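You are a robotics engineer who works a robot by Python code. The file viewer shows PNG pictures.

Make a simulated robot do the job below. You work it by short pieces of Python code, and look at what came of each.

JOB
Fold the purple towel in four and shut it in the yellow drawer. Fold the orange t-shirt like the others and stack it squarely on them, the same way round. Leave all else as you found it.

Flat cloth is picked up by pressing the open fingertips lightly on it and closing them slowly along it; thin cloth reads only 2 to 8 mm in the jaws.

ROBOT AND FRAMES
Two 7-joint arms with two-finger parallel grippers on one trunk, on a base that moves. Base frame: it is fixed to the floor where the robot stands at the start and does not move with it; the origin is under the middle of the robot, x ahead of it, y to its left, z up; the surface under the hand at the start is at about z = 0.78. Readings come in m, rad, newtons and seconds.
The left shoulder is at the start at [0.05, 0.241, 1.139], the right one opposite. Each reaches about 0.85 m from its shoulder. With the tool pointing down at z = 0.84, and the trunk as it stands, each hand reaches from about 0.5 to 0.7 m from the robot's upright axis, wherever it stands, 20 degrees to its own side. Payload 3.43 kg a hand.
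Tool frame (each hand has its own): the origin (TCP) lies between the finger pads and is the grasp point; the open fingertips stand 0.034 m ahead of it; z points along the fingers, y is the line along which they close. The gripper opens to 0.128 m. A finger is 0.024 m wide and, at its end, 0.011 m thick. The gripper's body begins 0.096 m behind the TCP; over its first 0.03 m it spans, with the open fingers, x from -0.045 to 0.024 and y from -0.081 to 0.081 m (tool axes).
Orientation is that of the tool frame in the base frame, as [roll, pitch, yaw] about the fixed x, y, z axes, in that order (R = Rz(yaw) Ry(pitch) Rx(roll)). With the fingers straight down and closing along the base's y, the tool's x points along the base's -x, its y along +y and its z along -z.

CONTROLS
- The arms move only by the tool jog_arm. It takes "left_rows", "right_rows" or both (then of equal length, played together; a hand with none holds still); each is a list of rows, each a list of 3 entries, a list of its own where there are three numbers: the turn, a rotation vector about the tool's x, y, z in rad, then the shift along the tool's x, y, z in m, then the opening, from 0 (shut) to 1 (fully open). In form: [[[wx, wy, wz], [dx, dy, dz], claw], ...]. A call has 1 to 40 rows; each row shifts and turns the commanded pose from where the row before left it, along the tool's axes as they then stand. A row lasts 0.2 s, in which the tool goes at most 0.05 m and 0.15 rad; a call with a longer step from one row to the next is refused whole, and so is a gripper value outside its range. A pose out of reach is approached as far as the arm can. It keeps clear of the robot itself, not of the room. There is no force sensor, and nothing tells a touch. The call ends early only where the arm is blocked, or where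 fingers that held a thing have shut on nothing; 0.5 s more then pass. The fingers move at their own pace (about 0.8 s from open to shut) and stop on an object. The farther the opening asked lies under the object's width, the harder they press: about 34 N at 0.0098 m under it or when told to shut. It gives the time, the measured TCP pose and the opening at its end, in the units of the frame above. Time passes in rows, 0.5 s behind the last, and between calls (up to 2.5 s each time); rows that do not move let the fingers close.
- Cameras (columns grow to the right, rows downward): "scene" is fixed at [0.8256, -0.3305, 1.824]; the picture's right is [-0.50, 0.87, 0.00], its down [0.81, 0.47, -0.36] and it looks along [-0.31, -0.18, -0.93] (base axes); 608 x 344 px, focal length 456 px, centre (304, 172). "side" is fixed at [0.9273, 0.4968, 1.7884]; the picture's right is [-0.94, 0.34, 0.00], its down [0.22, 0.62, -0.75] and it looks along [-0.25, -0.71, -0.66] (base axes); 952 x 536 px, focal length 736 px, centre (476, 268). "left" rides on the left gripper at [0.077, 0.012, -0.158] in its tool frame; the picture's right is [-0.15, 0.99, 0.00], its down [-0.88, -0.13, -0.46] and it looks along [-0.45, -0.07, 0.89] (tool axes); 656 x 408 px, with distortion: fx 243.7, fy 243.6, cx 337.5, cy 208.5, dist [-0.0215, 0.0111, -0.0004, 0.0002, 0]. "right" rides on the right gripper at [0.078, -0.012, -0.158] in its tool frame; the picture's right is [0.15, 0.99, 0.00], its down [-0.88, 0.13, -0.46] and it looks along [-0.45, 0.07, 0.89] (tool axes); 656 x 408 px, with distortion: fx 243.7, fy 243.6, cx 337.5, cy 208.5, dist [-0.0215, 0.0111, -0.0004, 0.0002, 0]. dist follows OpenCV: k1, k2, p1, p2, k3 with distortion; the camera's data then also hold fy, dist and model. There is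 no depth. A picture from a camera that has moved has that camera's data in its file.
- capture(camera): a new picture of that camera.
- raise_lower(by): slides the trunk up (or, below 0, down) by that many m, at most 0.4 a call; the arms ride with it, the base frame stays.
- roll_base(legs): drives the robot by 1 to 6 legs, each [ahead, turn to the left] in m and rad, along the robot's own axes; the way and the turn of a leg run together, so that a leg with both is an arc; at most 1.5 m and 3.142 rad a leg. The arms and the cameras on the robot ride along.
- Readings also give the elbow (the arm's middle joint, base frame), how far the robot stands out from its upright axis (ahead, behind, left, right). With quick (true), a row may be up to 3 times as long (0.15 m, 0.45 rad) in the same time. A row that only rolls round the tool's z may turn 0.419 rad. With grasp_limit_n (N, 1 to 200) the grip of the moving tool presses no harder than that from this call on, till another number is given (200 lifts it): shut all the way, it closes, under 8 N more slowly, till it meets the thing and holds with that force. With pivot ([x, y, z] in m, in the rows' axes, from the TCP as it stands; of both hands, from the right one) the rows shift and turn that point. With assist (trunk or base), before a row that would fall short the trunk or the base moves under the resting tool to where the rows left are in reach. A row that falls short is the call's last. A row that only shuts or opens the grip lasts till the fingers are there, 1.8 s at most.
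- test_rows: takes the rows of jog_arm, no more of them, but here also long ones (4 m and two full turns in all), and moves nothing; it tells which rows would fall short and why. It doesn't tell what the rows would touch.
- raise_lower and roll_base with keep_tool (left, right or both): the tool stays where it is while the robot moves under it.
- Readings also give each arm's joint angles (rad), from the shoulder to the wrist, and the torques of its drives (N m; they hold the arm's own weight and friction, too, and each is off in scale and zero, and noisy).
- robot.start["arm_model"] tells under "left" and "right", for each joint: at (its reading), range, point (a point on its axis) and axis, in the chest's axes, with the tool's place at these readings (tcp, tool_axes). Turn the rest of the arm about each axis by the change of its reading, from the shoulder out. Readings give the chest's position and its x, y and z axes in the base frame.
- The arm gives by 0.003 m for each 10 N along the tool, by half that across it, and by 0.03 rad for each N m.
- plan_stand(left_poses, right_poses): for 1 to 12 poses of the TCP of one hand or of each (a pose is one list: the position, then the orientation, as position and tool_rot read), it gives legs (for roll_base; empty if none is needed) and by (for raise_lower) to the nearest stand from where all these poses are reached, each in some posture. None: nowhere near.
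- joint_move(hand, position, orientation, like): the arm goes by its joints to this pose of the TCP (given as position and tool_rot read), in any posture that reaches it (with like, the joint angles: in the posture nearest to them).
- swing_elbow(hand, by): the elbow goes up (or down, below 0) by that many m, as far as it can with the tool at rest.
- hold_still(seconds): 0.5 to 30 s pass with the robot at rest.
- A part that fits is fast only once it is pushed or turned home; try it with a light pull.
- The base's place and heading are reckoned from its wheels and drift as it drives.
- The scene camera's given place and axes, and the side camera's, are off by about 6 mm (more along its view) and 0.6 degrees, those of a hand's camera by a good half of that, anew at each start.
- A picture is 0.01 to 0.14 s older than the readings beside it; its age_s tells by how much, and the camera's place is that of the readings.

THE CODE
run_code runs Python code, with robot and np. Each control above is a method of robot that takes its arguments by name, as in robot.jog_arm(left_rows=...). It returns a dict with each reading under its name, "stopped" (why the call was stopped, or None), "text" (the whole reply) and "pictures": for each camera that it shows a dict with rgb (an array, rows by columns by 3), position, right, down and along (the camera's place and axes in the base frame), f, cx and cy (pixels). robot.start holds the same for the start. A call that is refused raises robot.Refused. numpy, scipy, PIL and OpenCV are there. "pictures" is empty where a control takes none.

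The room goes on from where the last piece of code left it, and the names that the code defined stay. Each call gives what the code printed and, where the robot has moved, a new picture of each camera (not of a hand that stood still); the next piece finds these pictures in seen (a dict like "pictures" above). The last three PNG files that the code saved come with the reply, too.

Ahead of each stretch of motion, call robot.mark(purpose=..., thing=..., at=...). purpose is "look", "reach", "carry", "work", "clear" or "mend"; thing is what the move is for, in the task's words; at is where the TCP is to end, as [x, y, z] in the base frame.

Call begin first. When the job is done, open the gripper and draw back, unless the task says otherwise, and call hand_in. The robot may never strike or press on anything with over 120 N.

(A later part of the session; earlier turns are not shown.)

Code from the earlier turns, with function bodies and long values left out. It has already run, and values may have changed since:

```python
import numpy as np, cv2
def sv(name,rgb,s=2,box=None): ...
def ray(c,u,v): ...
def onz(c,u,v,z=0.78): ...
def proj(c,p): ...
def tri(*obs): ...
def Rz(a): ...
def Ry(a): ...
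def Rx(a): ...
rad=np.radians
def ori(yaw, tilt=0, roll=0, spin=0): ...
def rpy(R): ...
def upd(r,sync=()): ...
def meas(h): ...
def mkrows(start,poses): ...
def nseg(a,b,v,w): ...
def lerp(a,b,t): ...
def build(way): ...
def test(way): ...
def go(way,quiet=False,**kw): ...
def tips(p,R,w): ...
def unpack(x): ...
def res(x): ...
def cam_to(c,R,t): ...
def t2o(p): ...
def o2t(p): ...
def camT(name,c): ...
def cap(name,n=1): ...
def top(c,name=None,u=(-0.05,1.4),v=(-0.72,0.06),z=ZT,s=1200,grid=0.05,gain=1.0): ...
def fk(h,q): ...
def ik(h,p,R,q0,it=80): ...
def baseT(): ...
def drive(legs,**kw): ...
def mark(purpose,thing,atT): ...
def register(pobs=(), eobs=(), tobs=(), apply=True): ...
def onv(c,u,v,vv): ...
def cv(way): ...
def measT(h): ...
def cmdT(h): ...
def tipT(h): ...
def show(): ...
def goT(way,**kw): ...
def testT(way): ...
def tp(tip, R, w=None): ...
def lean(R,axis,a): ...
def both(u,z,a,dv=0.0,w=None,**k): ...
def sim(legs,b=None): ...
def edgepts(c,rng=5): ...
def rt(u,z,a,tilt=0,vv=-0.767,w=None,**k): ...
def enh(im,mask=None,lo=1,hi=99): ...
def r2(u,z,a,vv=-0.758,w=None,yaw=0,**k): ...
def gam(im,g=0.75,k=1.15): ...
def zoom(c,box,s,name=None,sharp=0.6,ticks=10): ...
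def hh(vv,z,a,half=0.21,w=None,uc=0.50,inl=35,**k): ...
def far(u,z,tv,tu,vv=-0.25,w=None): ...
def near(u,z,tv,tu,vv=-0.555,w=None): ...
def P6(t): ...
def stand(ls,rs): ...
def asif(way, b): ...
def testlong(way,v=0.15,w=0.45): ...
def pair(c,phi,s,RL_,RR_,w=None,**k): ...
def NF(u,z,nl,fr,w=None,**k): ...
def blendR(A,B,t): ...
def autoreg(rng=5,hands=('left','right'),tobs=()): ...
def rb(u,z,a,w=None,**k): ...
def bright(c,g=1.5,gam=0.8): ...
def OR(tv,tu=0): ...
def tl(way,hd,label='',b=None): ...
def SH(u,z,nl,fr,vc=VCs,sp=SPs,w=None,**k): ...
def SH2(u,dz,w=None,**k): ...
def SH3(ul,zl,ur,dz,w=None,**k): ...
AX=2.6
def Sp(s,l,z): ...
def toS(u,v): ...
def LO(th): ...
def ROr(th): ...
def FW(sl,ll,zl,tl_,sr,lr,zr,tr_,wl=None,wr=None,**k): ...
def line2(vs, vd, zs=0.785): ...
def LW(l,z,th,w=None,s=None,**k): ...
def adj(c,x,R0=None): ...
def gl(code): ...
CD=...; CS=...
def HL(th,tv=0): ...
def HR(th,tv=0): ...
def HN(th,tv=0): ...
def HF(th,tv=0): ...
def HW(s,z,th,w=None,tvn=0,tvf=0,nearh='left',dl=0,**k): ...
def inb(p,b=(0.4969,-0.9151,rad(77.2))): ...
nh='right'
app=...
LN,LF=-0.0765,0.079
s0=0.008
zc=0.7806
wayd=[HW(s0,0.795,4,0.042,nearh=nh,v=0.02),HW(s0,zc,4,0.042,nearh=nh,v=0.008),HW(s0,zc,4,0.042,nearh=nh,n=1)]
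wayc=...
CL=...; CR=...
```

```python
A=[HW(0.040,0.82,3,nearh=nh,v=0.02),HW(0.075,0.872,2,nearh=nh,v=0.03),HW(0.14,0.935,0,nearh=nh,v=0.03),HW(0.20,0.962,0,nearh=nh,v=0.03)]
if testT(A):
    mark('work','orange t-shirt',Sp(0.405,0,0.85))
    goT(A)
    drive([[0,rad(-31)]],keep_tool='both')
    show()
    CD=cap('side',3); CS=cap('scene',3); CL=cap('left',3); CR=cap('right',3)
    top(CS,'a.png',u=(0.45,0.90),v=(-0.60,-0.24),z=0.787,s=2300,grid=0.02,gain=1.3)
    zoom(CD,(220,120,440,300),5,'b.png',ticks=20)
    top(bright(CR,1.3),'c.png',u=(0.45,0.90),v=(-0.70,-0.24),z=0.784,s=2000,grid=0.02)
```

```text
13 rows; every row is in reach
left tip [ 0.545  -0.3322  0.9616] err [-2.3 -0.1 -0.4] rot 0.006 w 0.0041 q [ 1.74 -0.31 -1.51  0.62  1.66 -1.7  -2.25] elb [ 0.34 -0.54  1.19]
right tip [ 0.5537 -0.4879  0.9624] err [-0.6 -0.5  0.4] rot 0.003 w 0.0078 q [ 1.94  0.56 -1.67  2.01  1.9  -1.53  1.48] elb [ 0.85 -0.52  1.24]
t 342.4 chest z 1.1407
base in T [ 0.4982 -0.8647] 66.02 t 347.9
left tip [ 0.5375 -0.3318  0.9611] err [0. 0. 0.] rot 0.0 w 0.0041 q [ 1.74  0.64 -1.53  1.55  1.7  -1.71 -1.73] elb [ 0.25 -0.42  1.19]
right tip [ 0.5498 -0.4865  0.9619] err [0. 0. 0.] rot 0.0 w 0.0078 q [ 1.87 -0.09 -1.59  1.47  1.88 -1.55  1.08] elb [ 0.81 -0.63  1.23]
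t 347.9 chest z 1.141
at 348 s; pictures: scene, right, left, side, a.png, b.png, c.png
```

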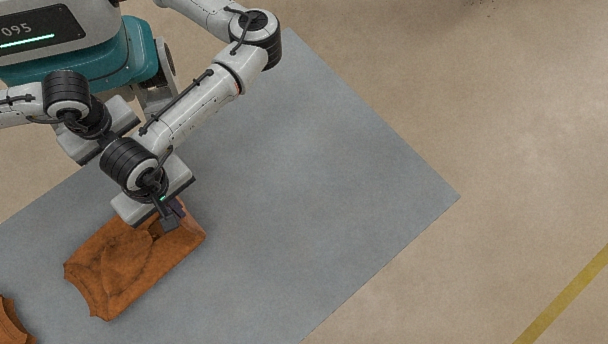

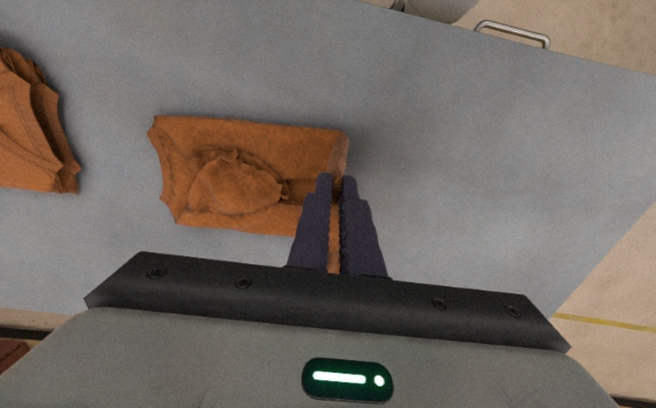

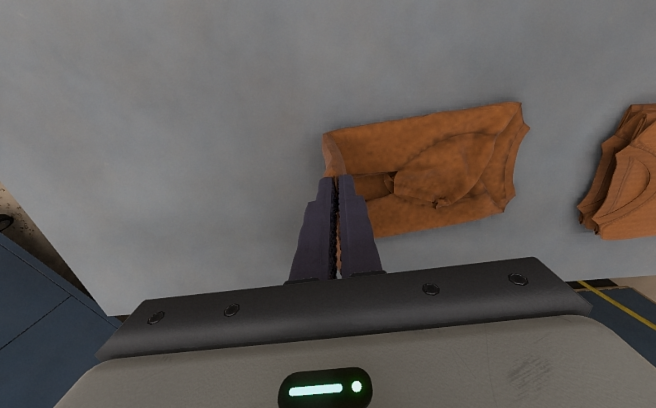

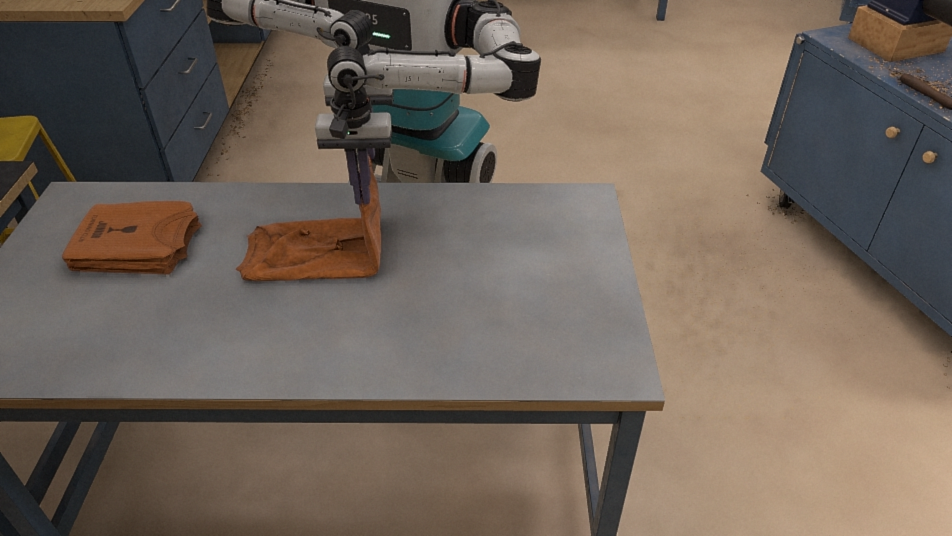

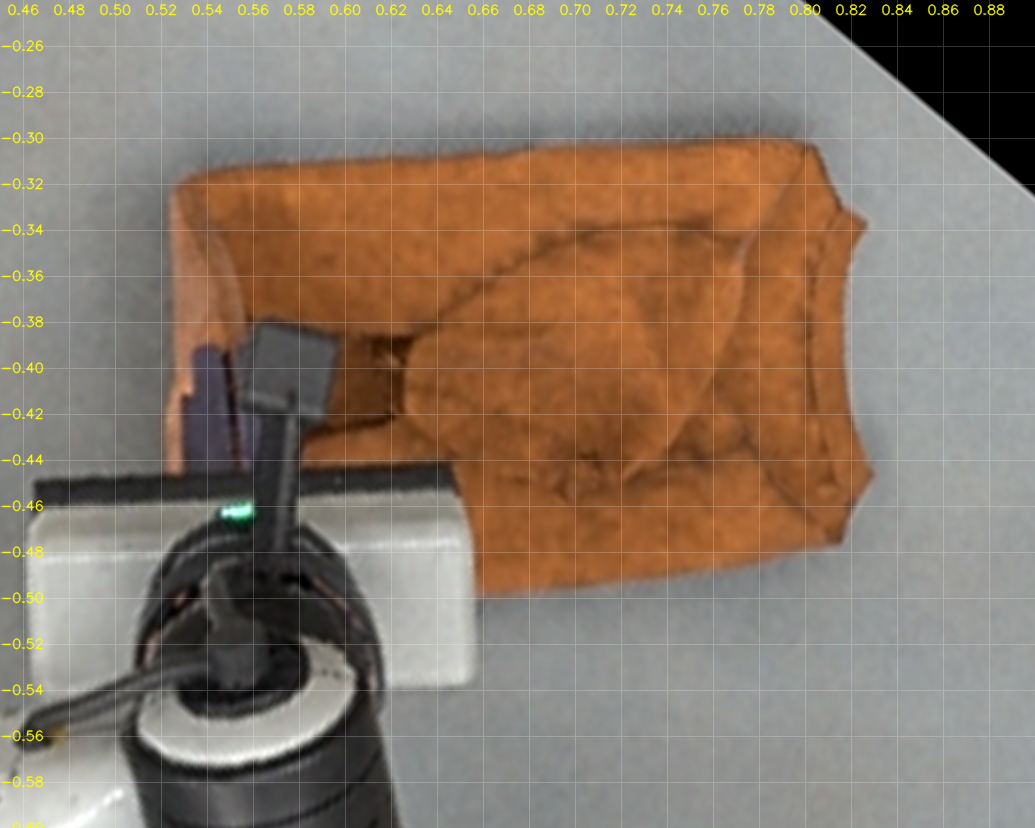

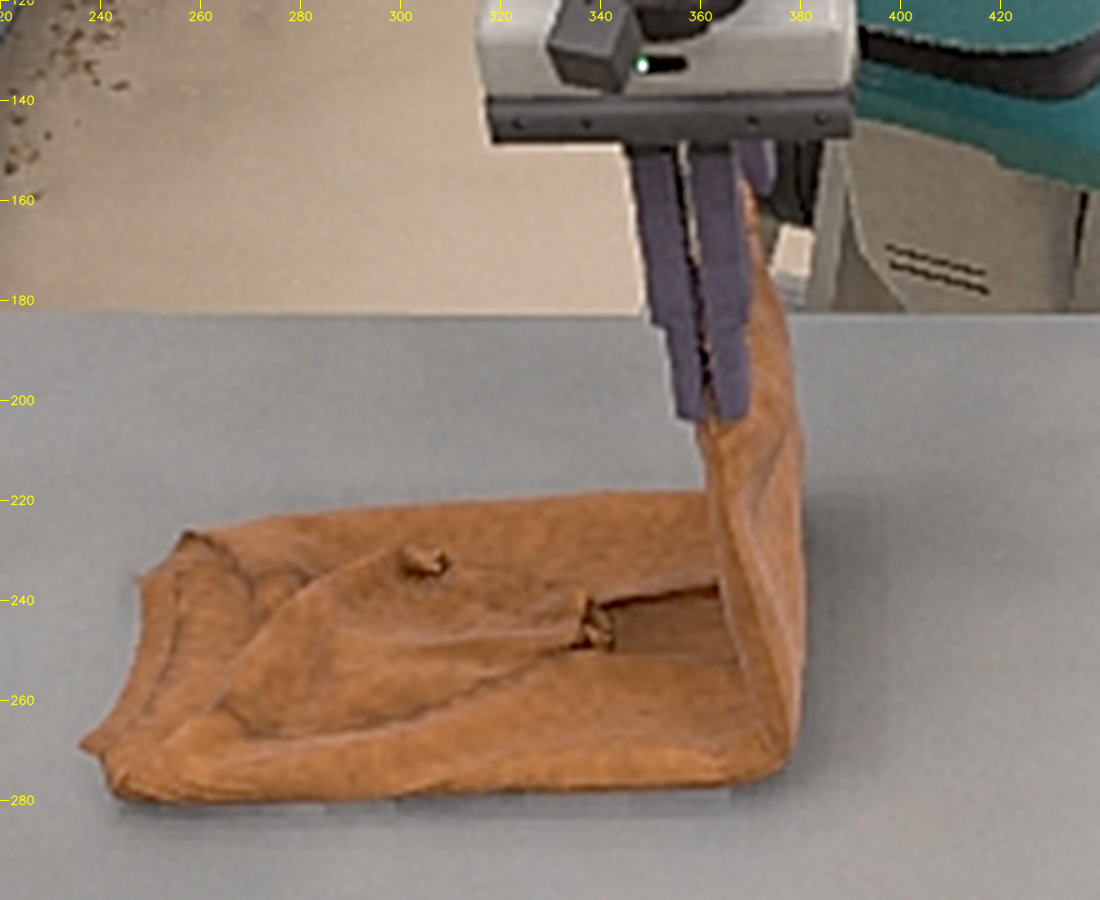

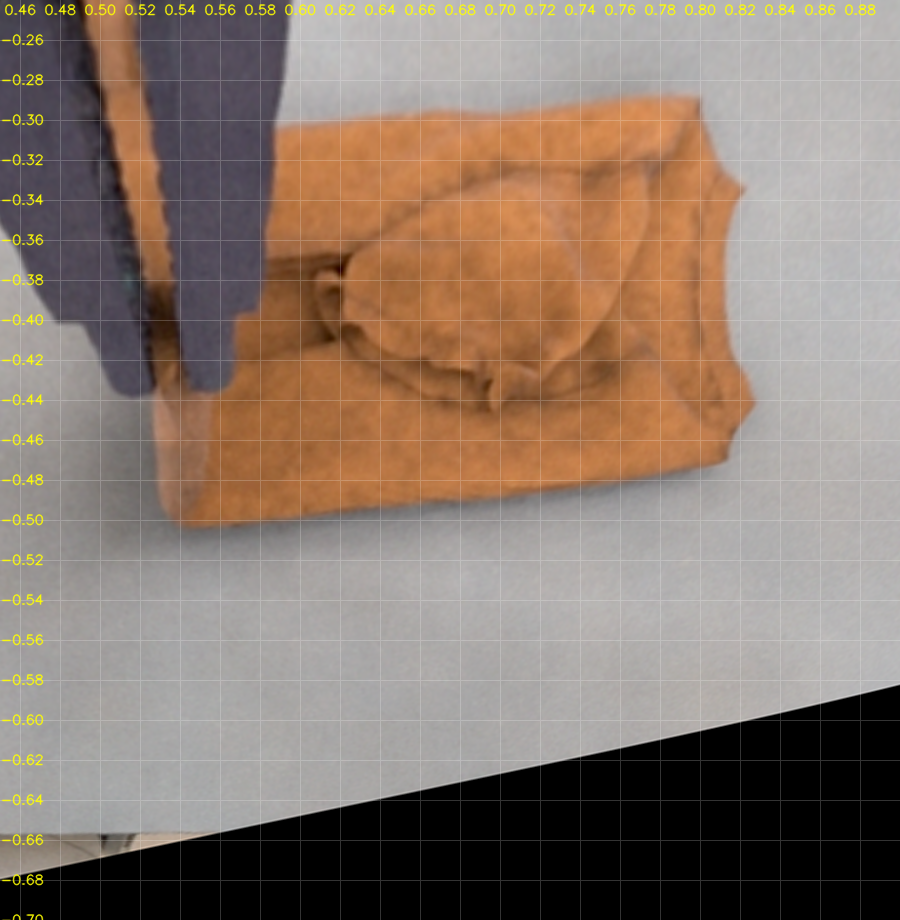

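```python
for tv in (10,14,18,22):
    B=[HW(0.28,0.952,0,tvn=tv*0.3,tvf=tv*0.3,nearh=nh,v=0.03),HW(0.355,0.895,0,tvn=tv*0.8,tvf=tv*0.8,nearh=nh,dl=0.002,v=0.03),HW(0.392,0.845,0,tvn=tv,tvf=tv,nearh=nh,dl=0.004,v=0.025),HW(0.402,0.815,0,tvn=tv,tvf=tv,nearh=nh,dl=0.005,v=0.015)]
    ok=testT(B+[HW(0.425,0.815,0,tvn=tv,tvf=tv,nearh=nh,dl=0.005,v=0.015)])
    if ok: break
print(tv)
if ok:
    goT(B)
    CD=cap('side',3); CS=cap('scene',3); CL=cap('left',3); CR=cap('right',3)
    top(CS,'a.png',u=(0.50,0.90),v=(-0.58,-0.24),z=0.79,s=2500,grid=0.02,gain=1.3)
    top(CD,'b.png',u=(0.50,0.90),v=(-0.58,-0.24),z=0.79,s=2500,grid=0.02,gain=1.2)
```

```text
16 rows; every row is in reach
10
left tip [ 0.7477 -0.3181  0.8172] err [-1.  -0.2  0.1] rot 0.004 w 0.0041 q [ 1.5  -0.09 -1.68  0.8   1.42 -1.42 -1.76] elb [ 0.47 -0.46  1.12]
right tip [ 0.7554 -0.4735  0.8172] err [-0.6 -0.1  0.1] rot 0.007 w 0.0078 q [ 1.64  0.5  -1.84  1.84  1.43 -1.23  0.91] elb [ 0.97 -0.71  1.15]
t 351.5 chest z 1.1403
at 351 s; pictures: scene, right, left, side, a.png, b.png
```

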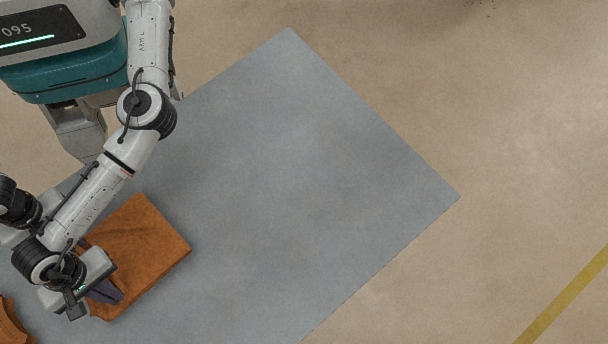

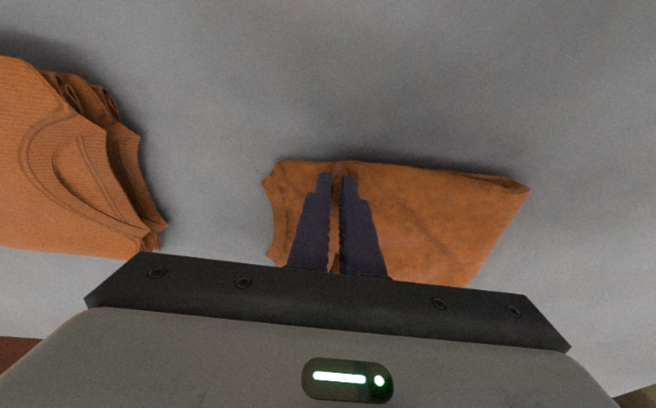

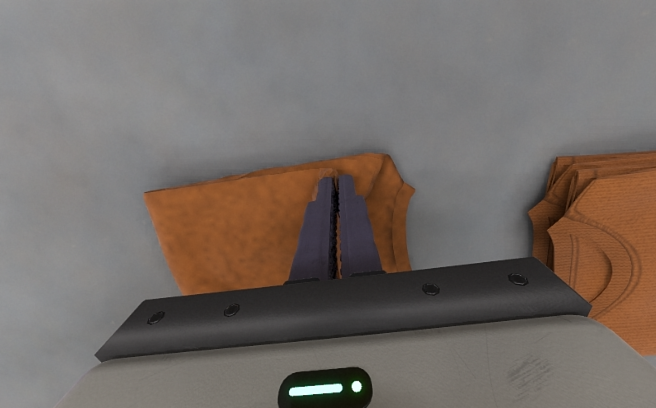

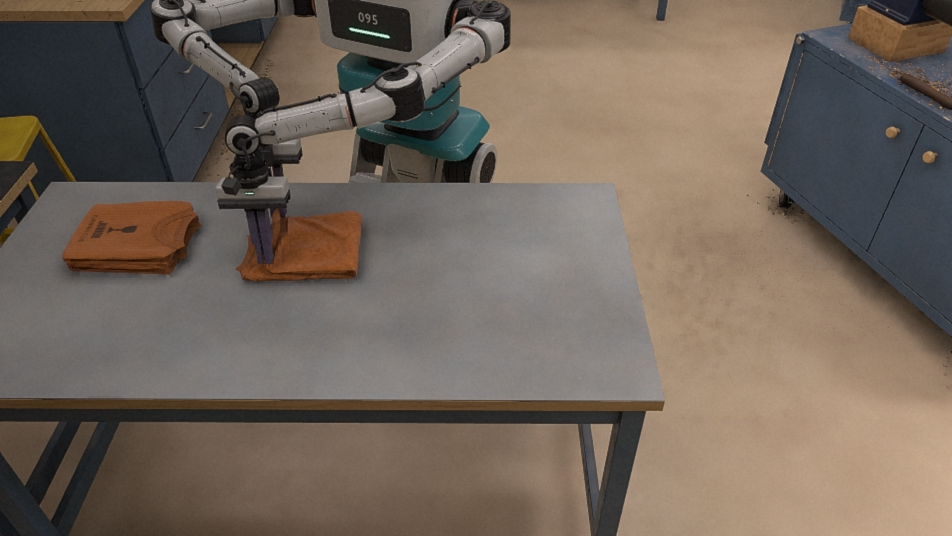

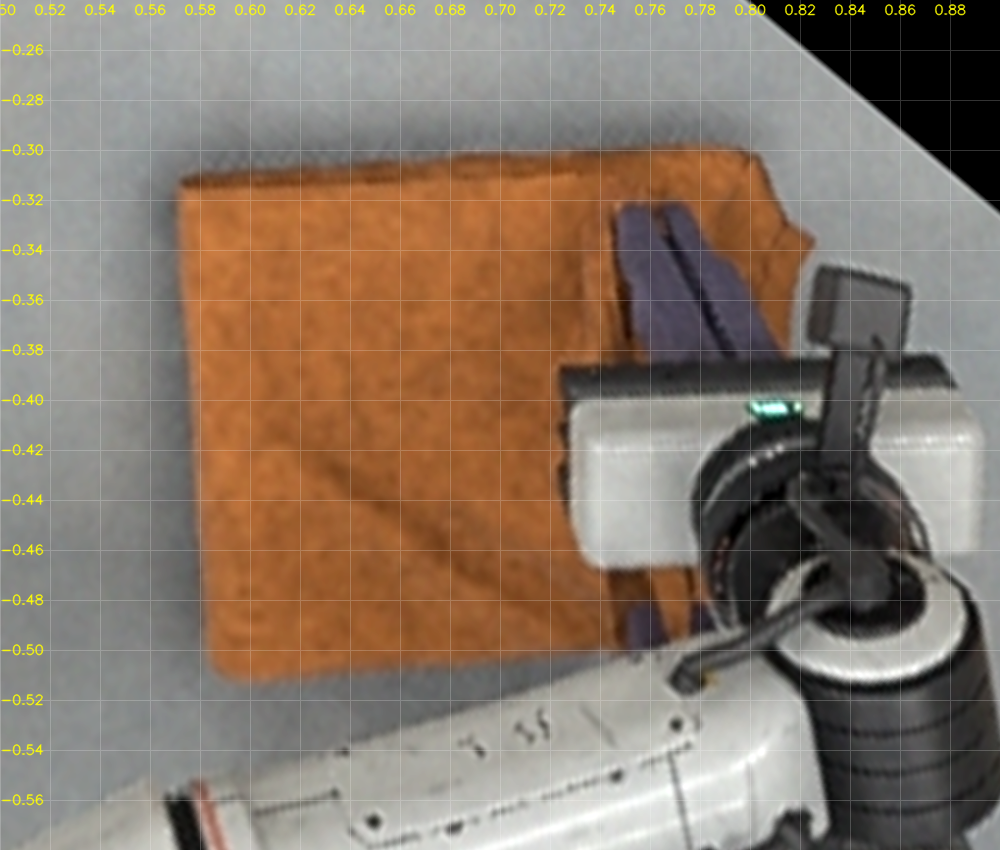

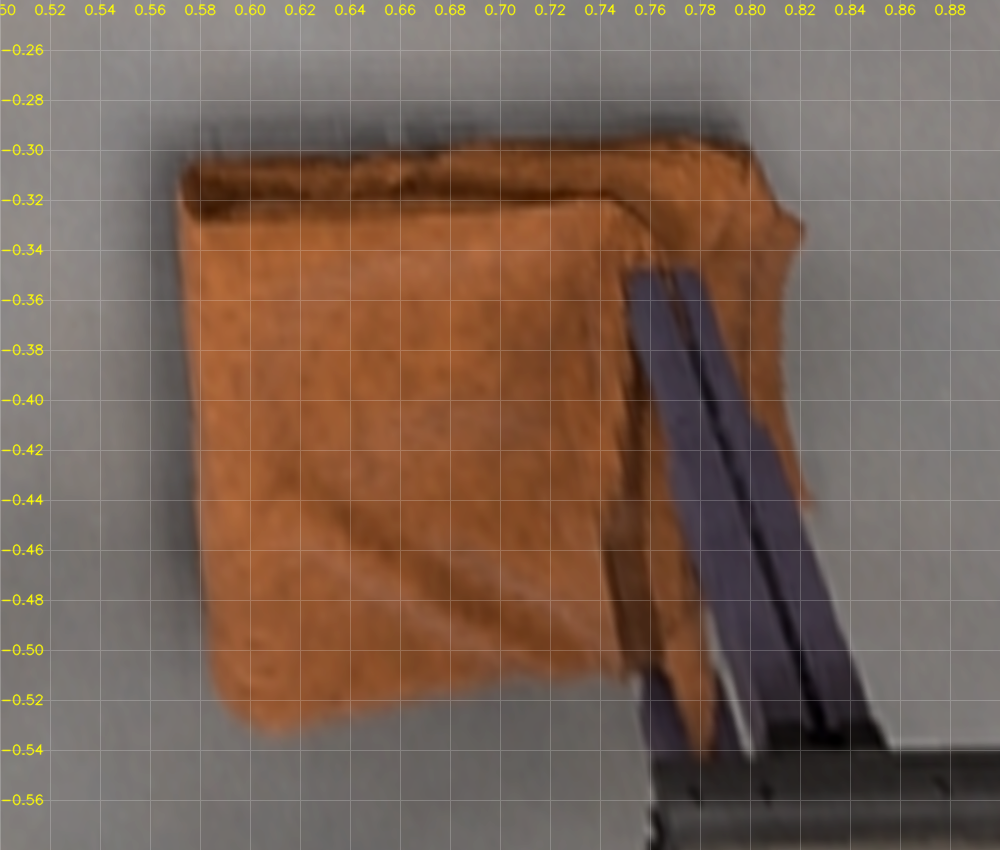

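```python
def HW2(sn,sf,z,th,w=None,tv=10,dl=0.005,**k):
    zz=z+0.012*abs(np.sin(rad(tv)))
    d=dict(right=tp(Sp(sn,LN+dl,zz),HN(th,tv),w),left=tp(Sp(sf,LF+dl,zz),HF(th,tv),w)); d.update(k); return d
for se,tv2 in [(0.475,22),(0.465,22),(0.455,20),(0.445,18)]:
    rel=[HW2(0.408,0.415,0.810,0,v=0.008),HW2(0.408,0.415,0.808,2,0.034,tv=12,n=4),HW2(0.409,0.416,0.807,4,0.034,tv=14,n=1),
         HW2(se,se,0.805,8,0.034,tv=tv2,v=0.015),HW2(se-0.01,se-0.015,0.85,6,0.04,tv=tv2,v=0.025)]
    ok=testT(rel)
    if ok: break
print(se,tv2)
if ok:
    mark('clear','orange t-shirt',Sp(se,0,0.88))
    goT(rel)
    CD=cap('side',3); CS=cap('scene',3); CL=cap('left',3); CR=cap('right',3)
    top(CS,'a.png',u=(0.50,0.90),v=(-0.58,-0.24),z=0.795,s=2500,grid=0.02,gain=1.3)
    top(CD,'b.png',u=(0.50,0.90),v=(-0.58,-0.24),z=0.795,s=2500,grid=0.02,gain=1.2)
    zoom(bright(CR,1.4),(290,120,570,290),4,'c.png',ticks=20)
```

```text
14 rows; every row is in reach
0.475 22
left tip [ 0.8055 -0.3149  0.8543] err [-1.3  0.4 -0.1] rot 0.004 w 0.0403 q [ 1.57 -0.18 -1.74  0.85  1.3  -1.32 -1.56] elb [ 0.49 -0.47  1.14]
right tip [ 0.8184 -0.4706  0.8548] err [-0.4 -0.3  0.4] rot 0.002 w 0.0396 q [ 1.74  0.71 -1.89  2.05  1.2  -1.17  0.96] elb [ 1.01 -0.77  1.18]
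t 354.9 chest z 1.1417
at 355 s; pictures: scene, right, left, side, a.png, b.png, c.png
```

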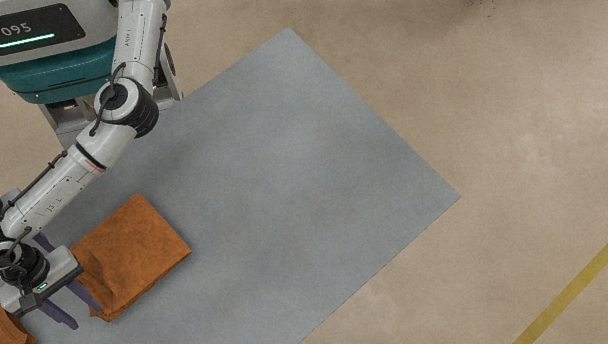

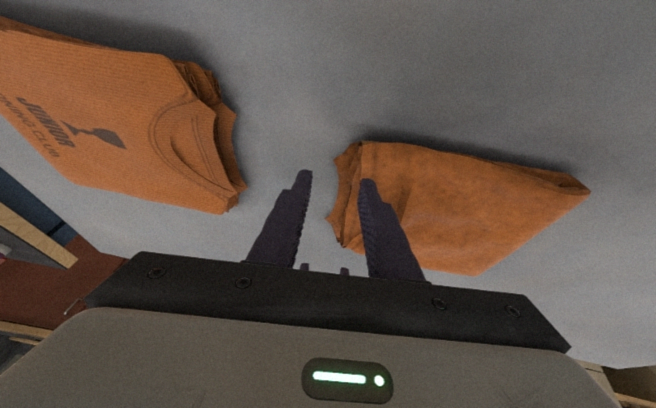

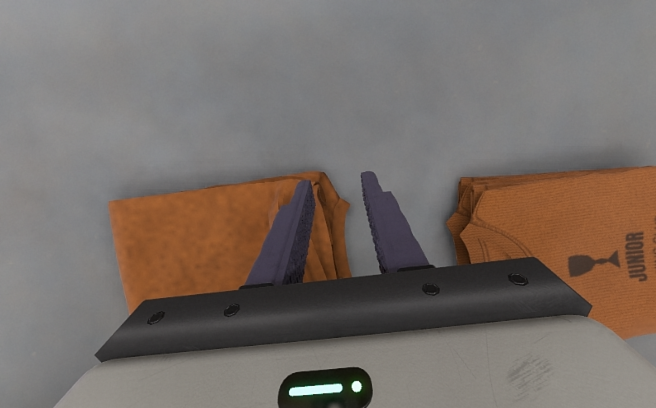

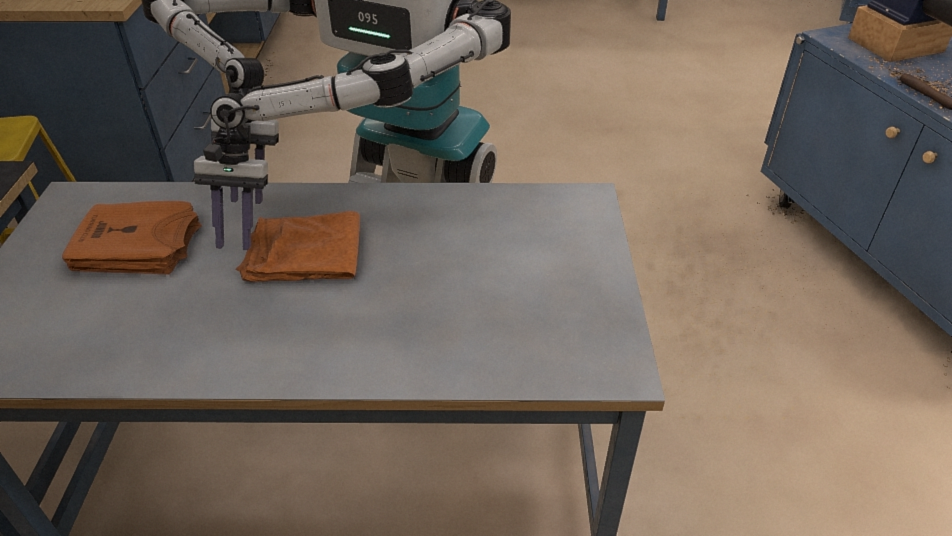

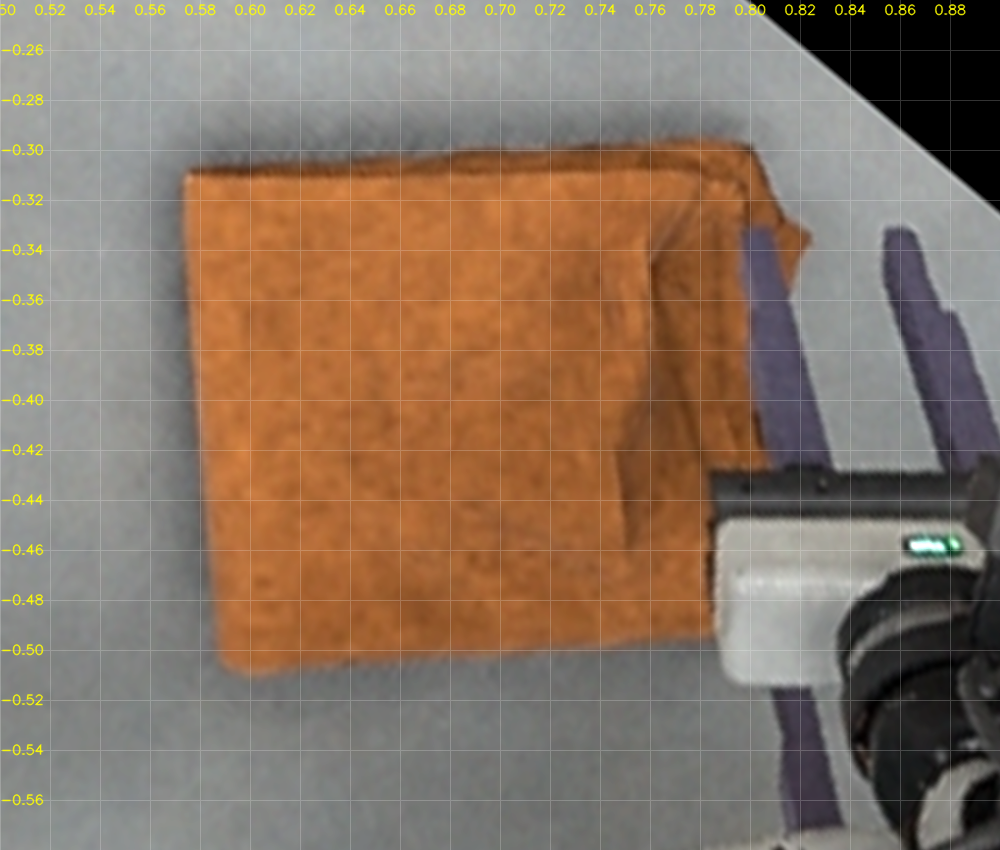

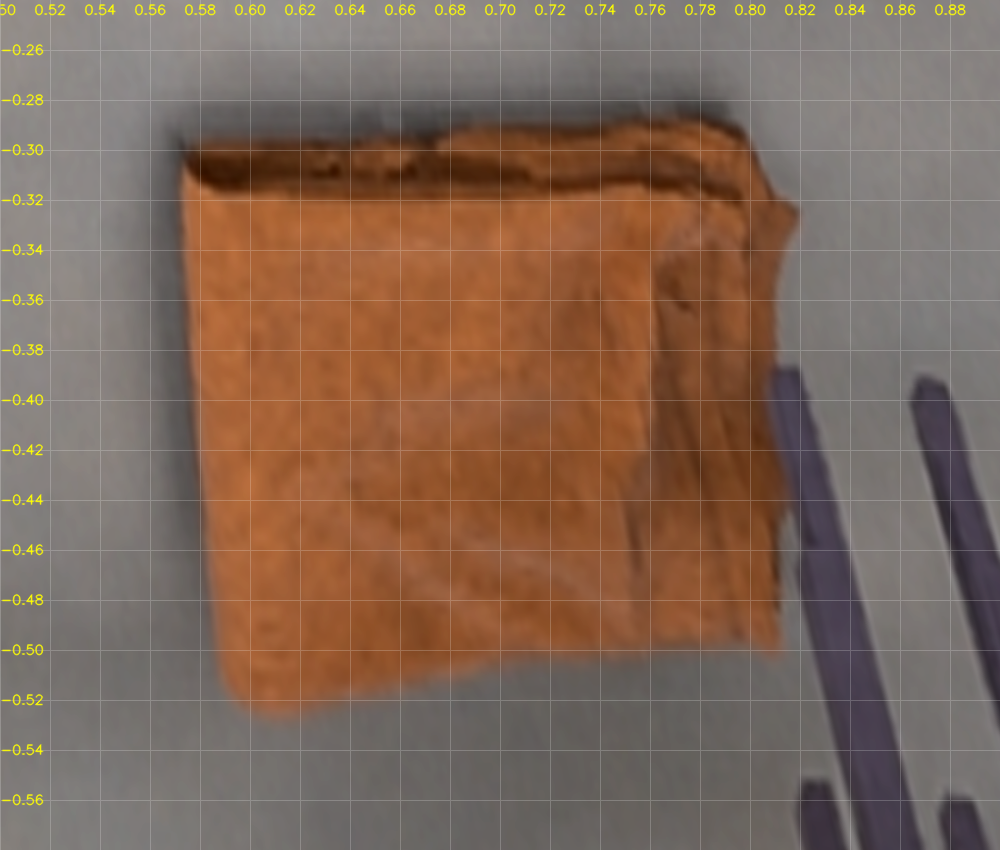

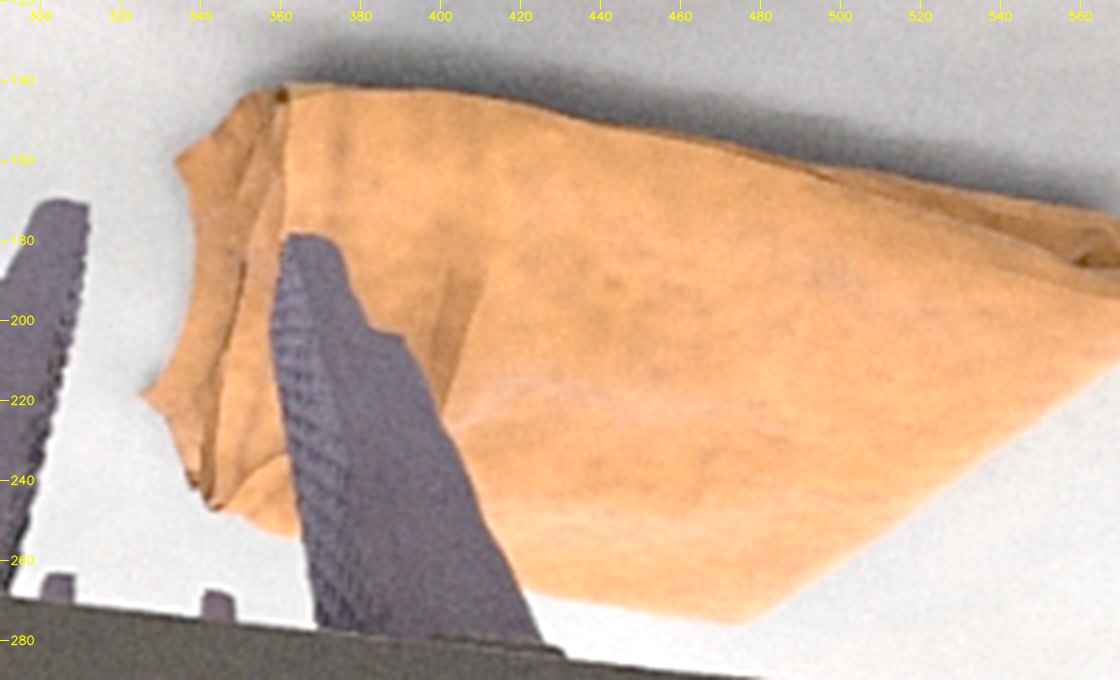

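```python
LN,LF=-0.080,0.083
def HW3(sn,sf,z,th,w=None,tv=0,dl=0.0,**k): return HW2(sn,sf,z,th,w,tv,dl,**k)
app=[HW3(0.34,0.335,0.87,8,0.038,tv=10,v=0.045),HW3(0.247,0.243,0.835,9,0.038,v=0.04)]
dn=[HW3(0.247,0.243,0.784,9,0.038)]
up=[HW3(0.28,0.276,0.87,4,0),HW3(0.32,0.316,0.96,0,0),HW3(0.35,0.346,1.10,0,0,tv=12)]
testlong([dict(d) for d in app+dn+up])
# lay-down frame on the stack
KA=2.0; K0=np.array([1.058,-0.430])
def Kp(s,l,z):
    a=np.array([np.cos(rad(KA)),np.sin(rad(KA))]); n=np.array([-a[1],a[0]]); p=K0+s*a+l*n; return [p[0],p[1],z]
def KW(s,z,th,w=None,tv=0,dl=0.0,ds=0.0,half=0.0815,**k):
    zz=z+0.012*abs(np.sin(rad(tv))); Q=Rz(rad(KA-AX))
    d=dict(right=tp(Kp(s+ds,-half+dl,zz),Q@HN(th,tv),w),left=tp(Kp(s-ds,half+dl,zz),Q@HF(th,tv),w)); d.update(k); return d
print(np.round(Rz(rad(2)),3))
lay=[KW(-0.05,1.10,0,tv=10),KW(-0.13,1.04,0,tv=6),KW(-0.02,0.94,0,tv=4),KW(0.085,0.84,0,tv=4),KW(0.14,0.84,5,tv=10)]
for bb in [(0.90,-0.89,68),(0.94,-0.89,72),(0.97,-0.89,76),(0.93,-0.88,68)]:
    tl([dict(d) for d in lay],bb[2],str(bb),b=bb)
```

```text
[1, 2, 3, 4, 5, 6] every row is in reach
[[ 0.999 -0.035  0.   ]
 [ 0.035  0.999  0.   ]
 [ 0.     0.     1.   ]]
(0.9, -0.89, 68) 68: [3, 4, 5, 6, 7] every row is in reach
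(0.94, -0.89, 72) 72: [3, 4, 5, 6, 7] every row is in reach
(0.97, -0.89, 76) 76: [3, 4, 5, 6, 7] every row is in reach
(0.93, -0.88, 68) 68: [3, 4, 5, 6, 7] every row is in reach
at 355 s; pictures: scene, side
```

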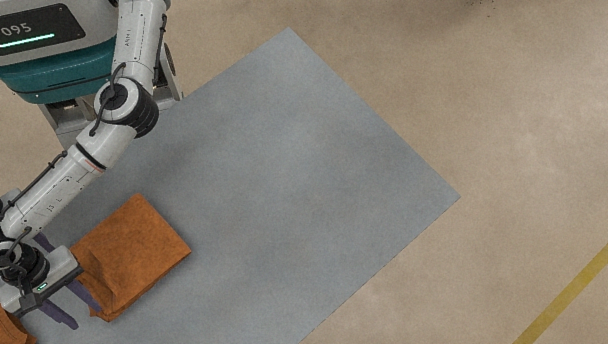

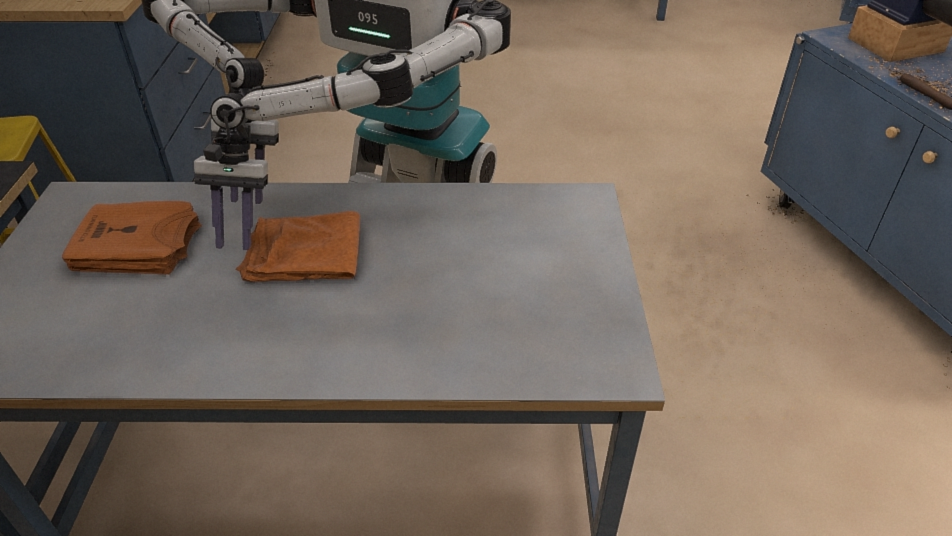

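```python
if testT(app):
    mark('reach','orange t-shirt',Sp(0.245,0,0.82))
    goT(app)
    CL=cap('left',3); CR=cap('right',3); CD=cap('side',3); CS=cap('scene',3)
    top(bright(CL,1.2),'a.png',u=(0.53,0.69),v=(-0.43,-0.27),z=0.792,s=4500,grid=0.02)
    top(bright(CR,1.3),'b.png',u=(0.53,0.69),v=(-0.56,-0.40),z=0.792,s=4500,grid=0.02)
    zoom(CD,(315,190,395,295),9,'c.png')
    for h in ('left','right'):
        print(h,np.round(proj(CD,np.array(tips(h))),1) if False else '', np.round(proj(CD,np.array(tipT(h))),1))
```

```text
6 rows; every row is in reach
left tip [ 0.5893 -0.3262  0.835 ] err [-0.7 -0.1  0. ] rot 0.001 w 0.0374 q [ 1.51  0.61 -1.61  1.54  1.55 -1.34 -1.74] elb [ 0.26 -0.41  1.13]
right tip [ 0.6004 -0.4889  0.8345] err [-1.  -0.2 -0.5] rot 0.002 w 0.0396 q [ 1.66 -0.08 -1.79  1.55  1.6  -1.49  1.15] elb [ 0.82 -0.62  1.16]
t 356.8 chest z 1.1433
left  [[345.9 254.2]]
right  [[351.2 206.6]]
at 357 s; pictures: scene, right, left, side, a.png, b.png, c.png
```

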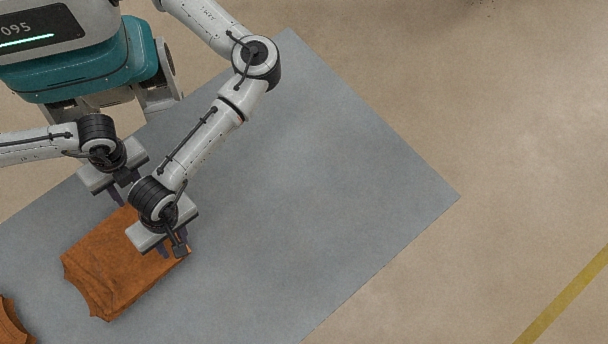

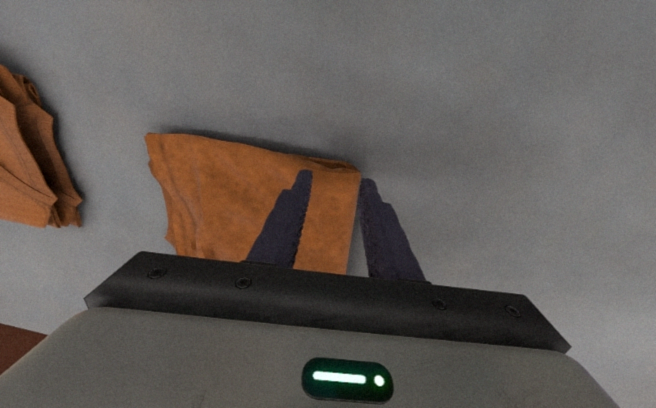

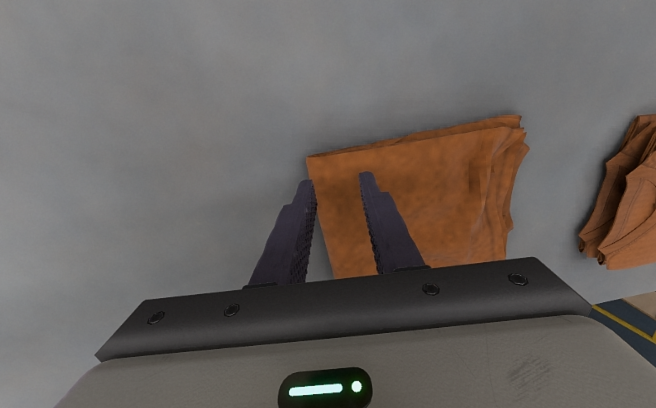

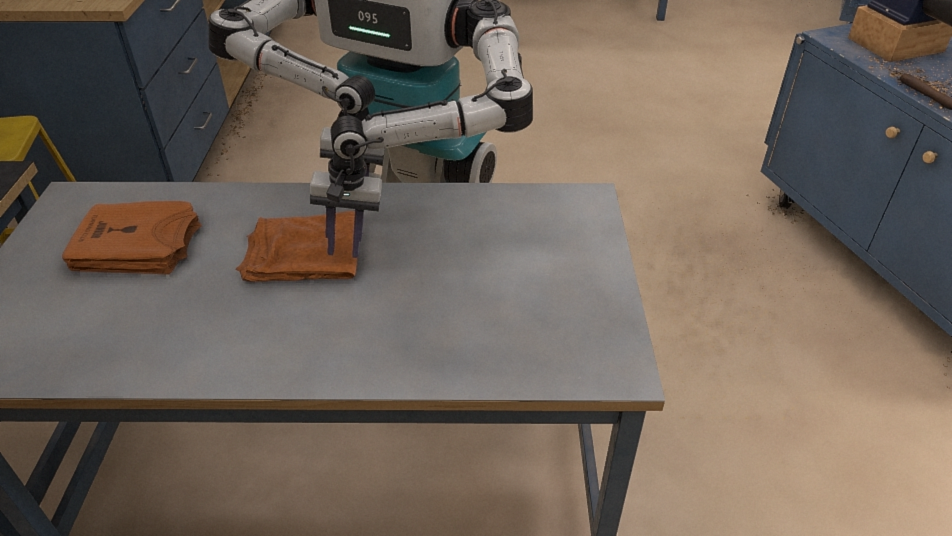

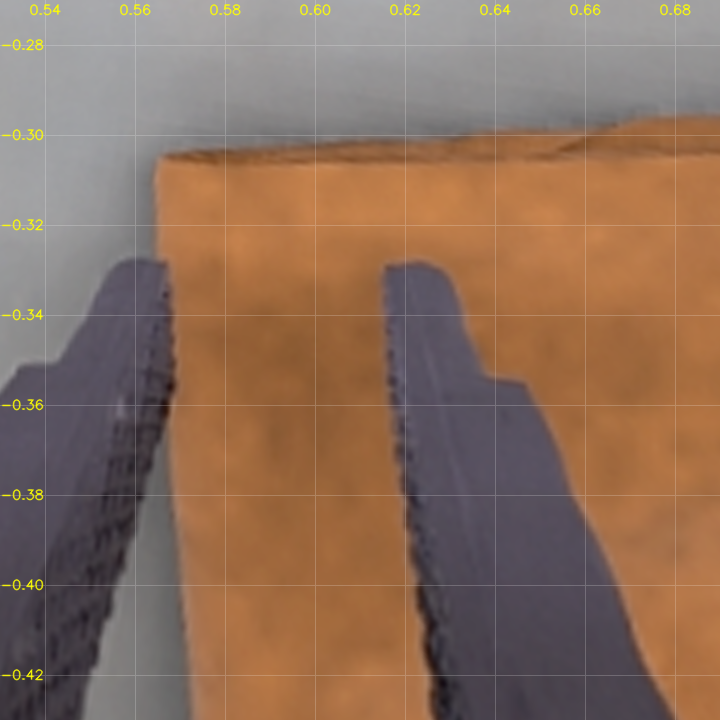

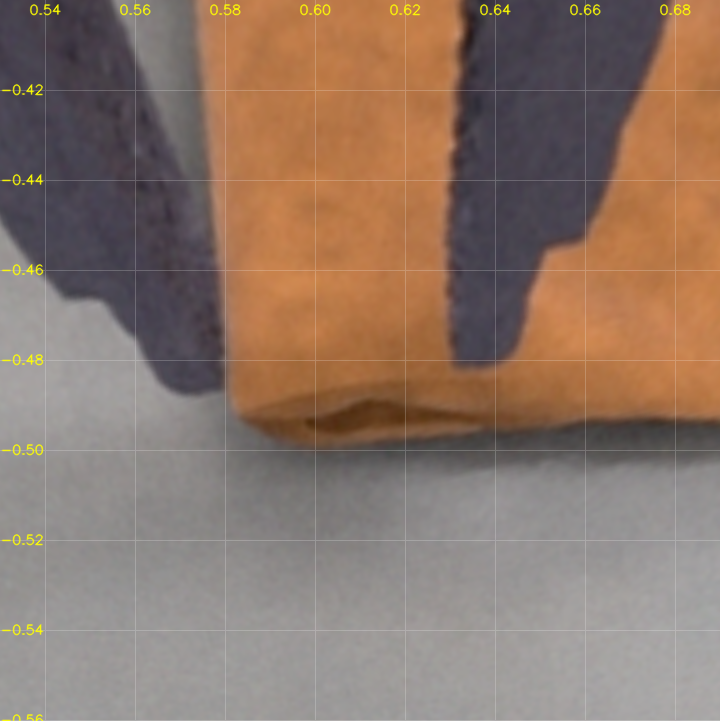

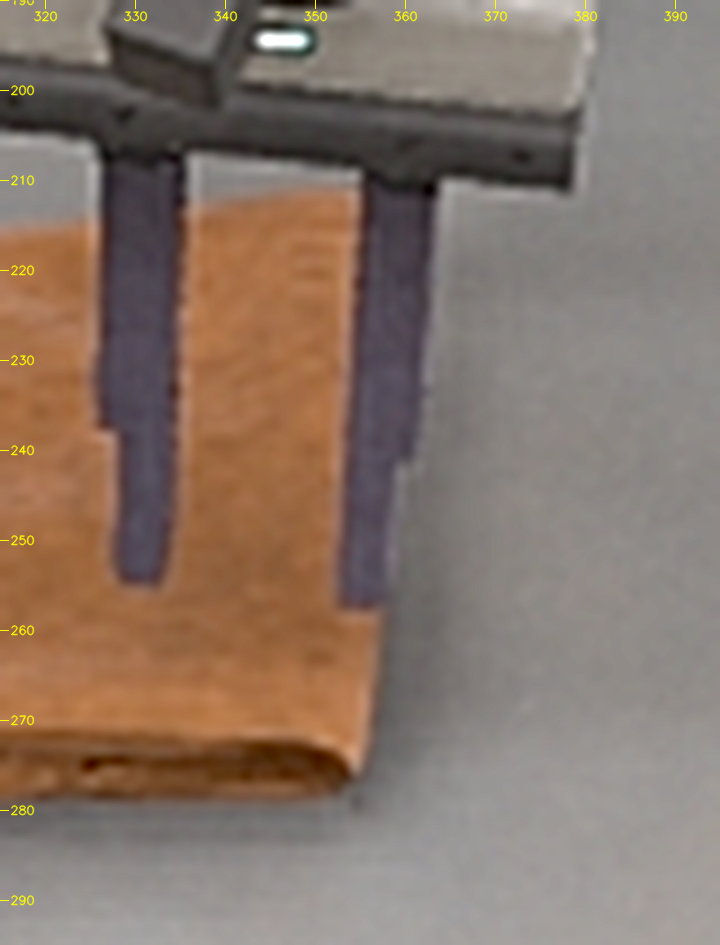

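```python
LN,LF=-0.075,0.086
sn,sf=0.241,0.232; zc=0.784
wayd=[HW3(sn,sf,0.812,9,0.042,v=0.015),HW3(sn,sf,zc,9,0.042,v=0.008),HW3(sn,sf,zc,9,0.042,n=1)]
if testT(wayd):
    goT(wayd)
    CL=cap('left',3); CR=cap('right',3)
    zoom(bright(CL,1.5),(270,130,420,230),7,'a.png'); zoom(bright(CR,1.5),(255,130,405,230),7,'b.png')
```

```text
7 rows; every row is in reach
left tip [ 0.5777 -0.3238  0.7853] err [-1.2 -0.3  1.3] rot 0.003 w 0.0422 q [ 1.45  0.63 -1.67  1.53  1.51 -1.24 -1.77] elb [ 0.25 -0.41  1.11]
right tip [ 0.5949 -0.4846  0.7852] err [-0.3 -0.7  1.2] rot 0.002 w 0.0425 q [ 1.59 -0.13 -1.87  1.48  1.55 -1.41  1.15] elb [ 0.81 -0.61  1.14]
t 358.4 chest z 1.1402
at 358 s; pictures: scene, right, left, side, a.png, b.png
```

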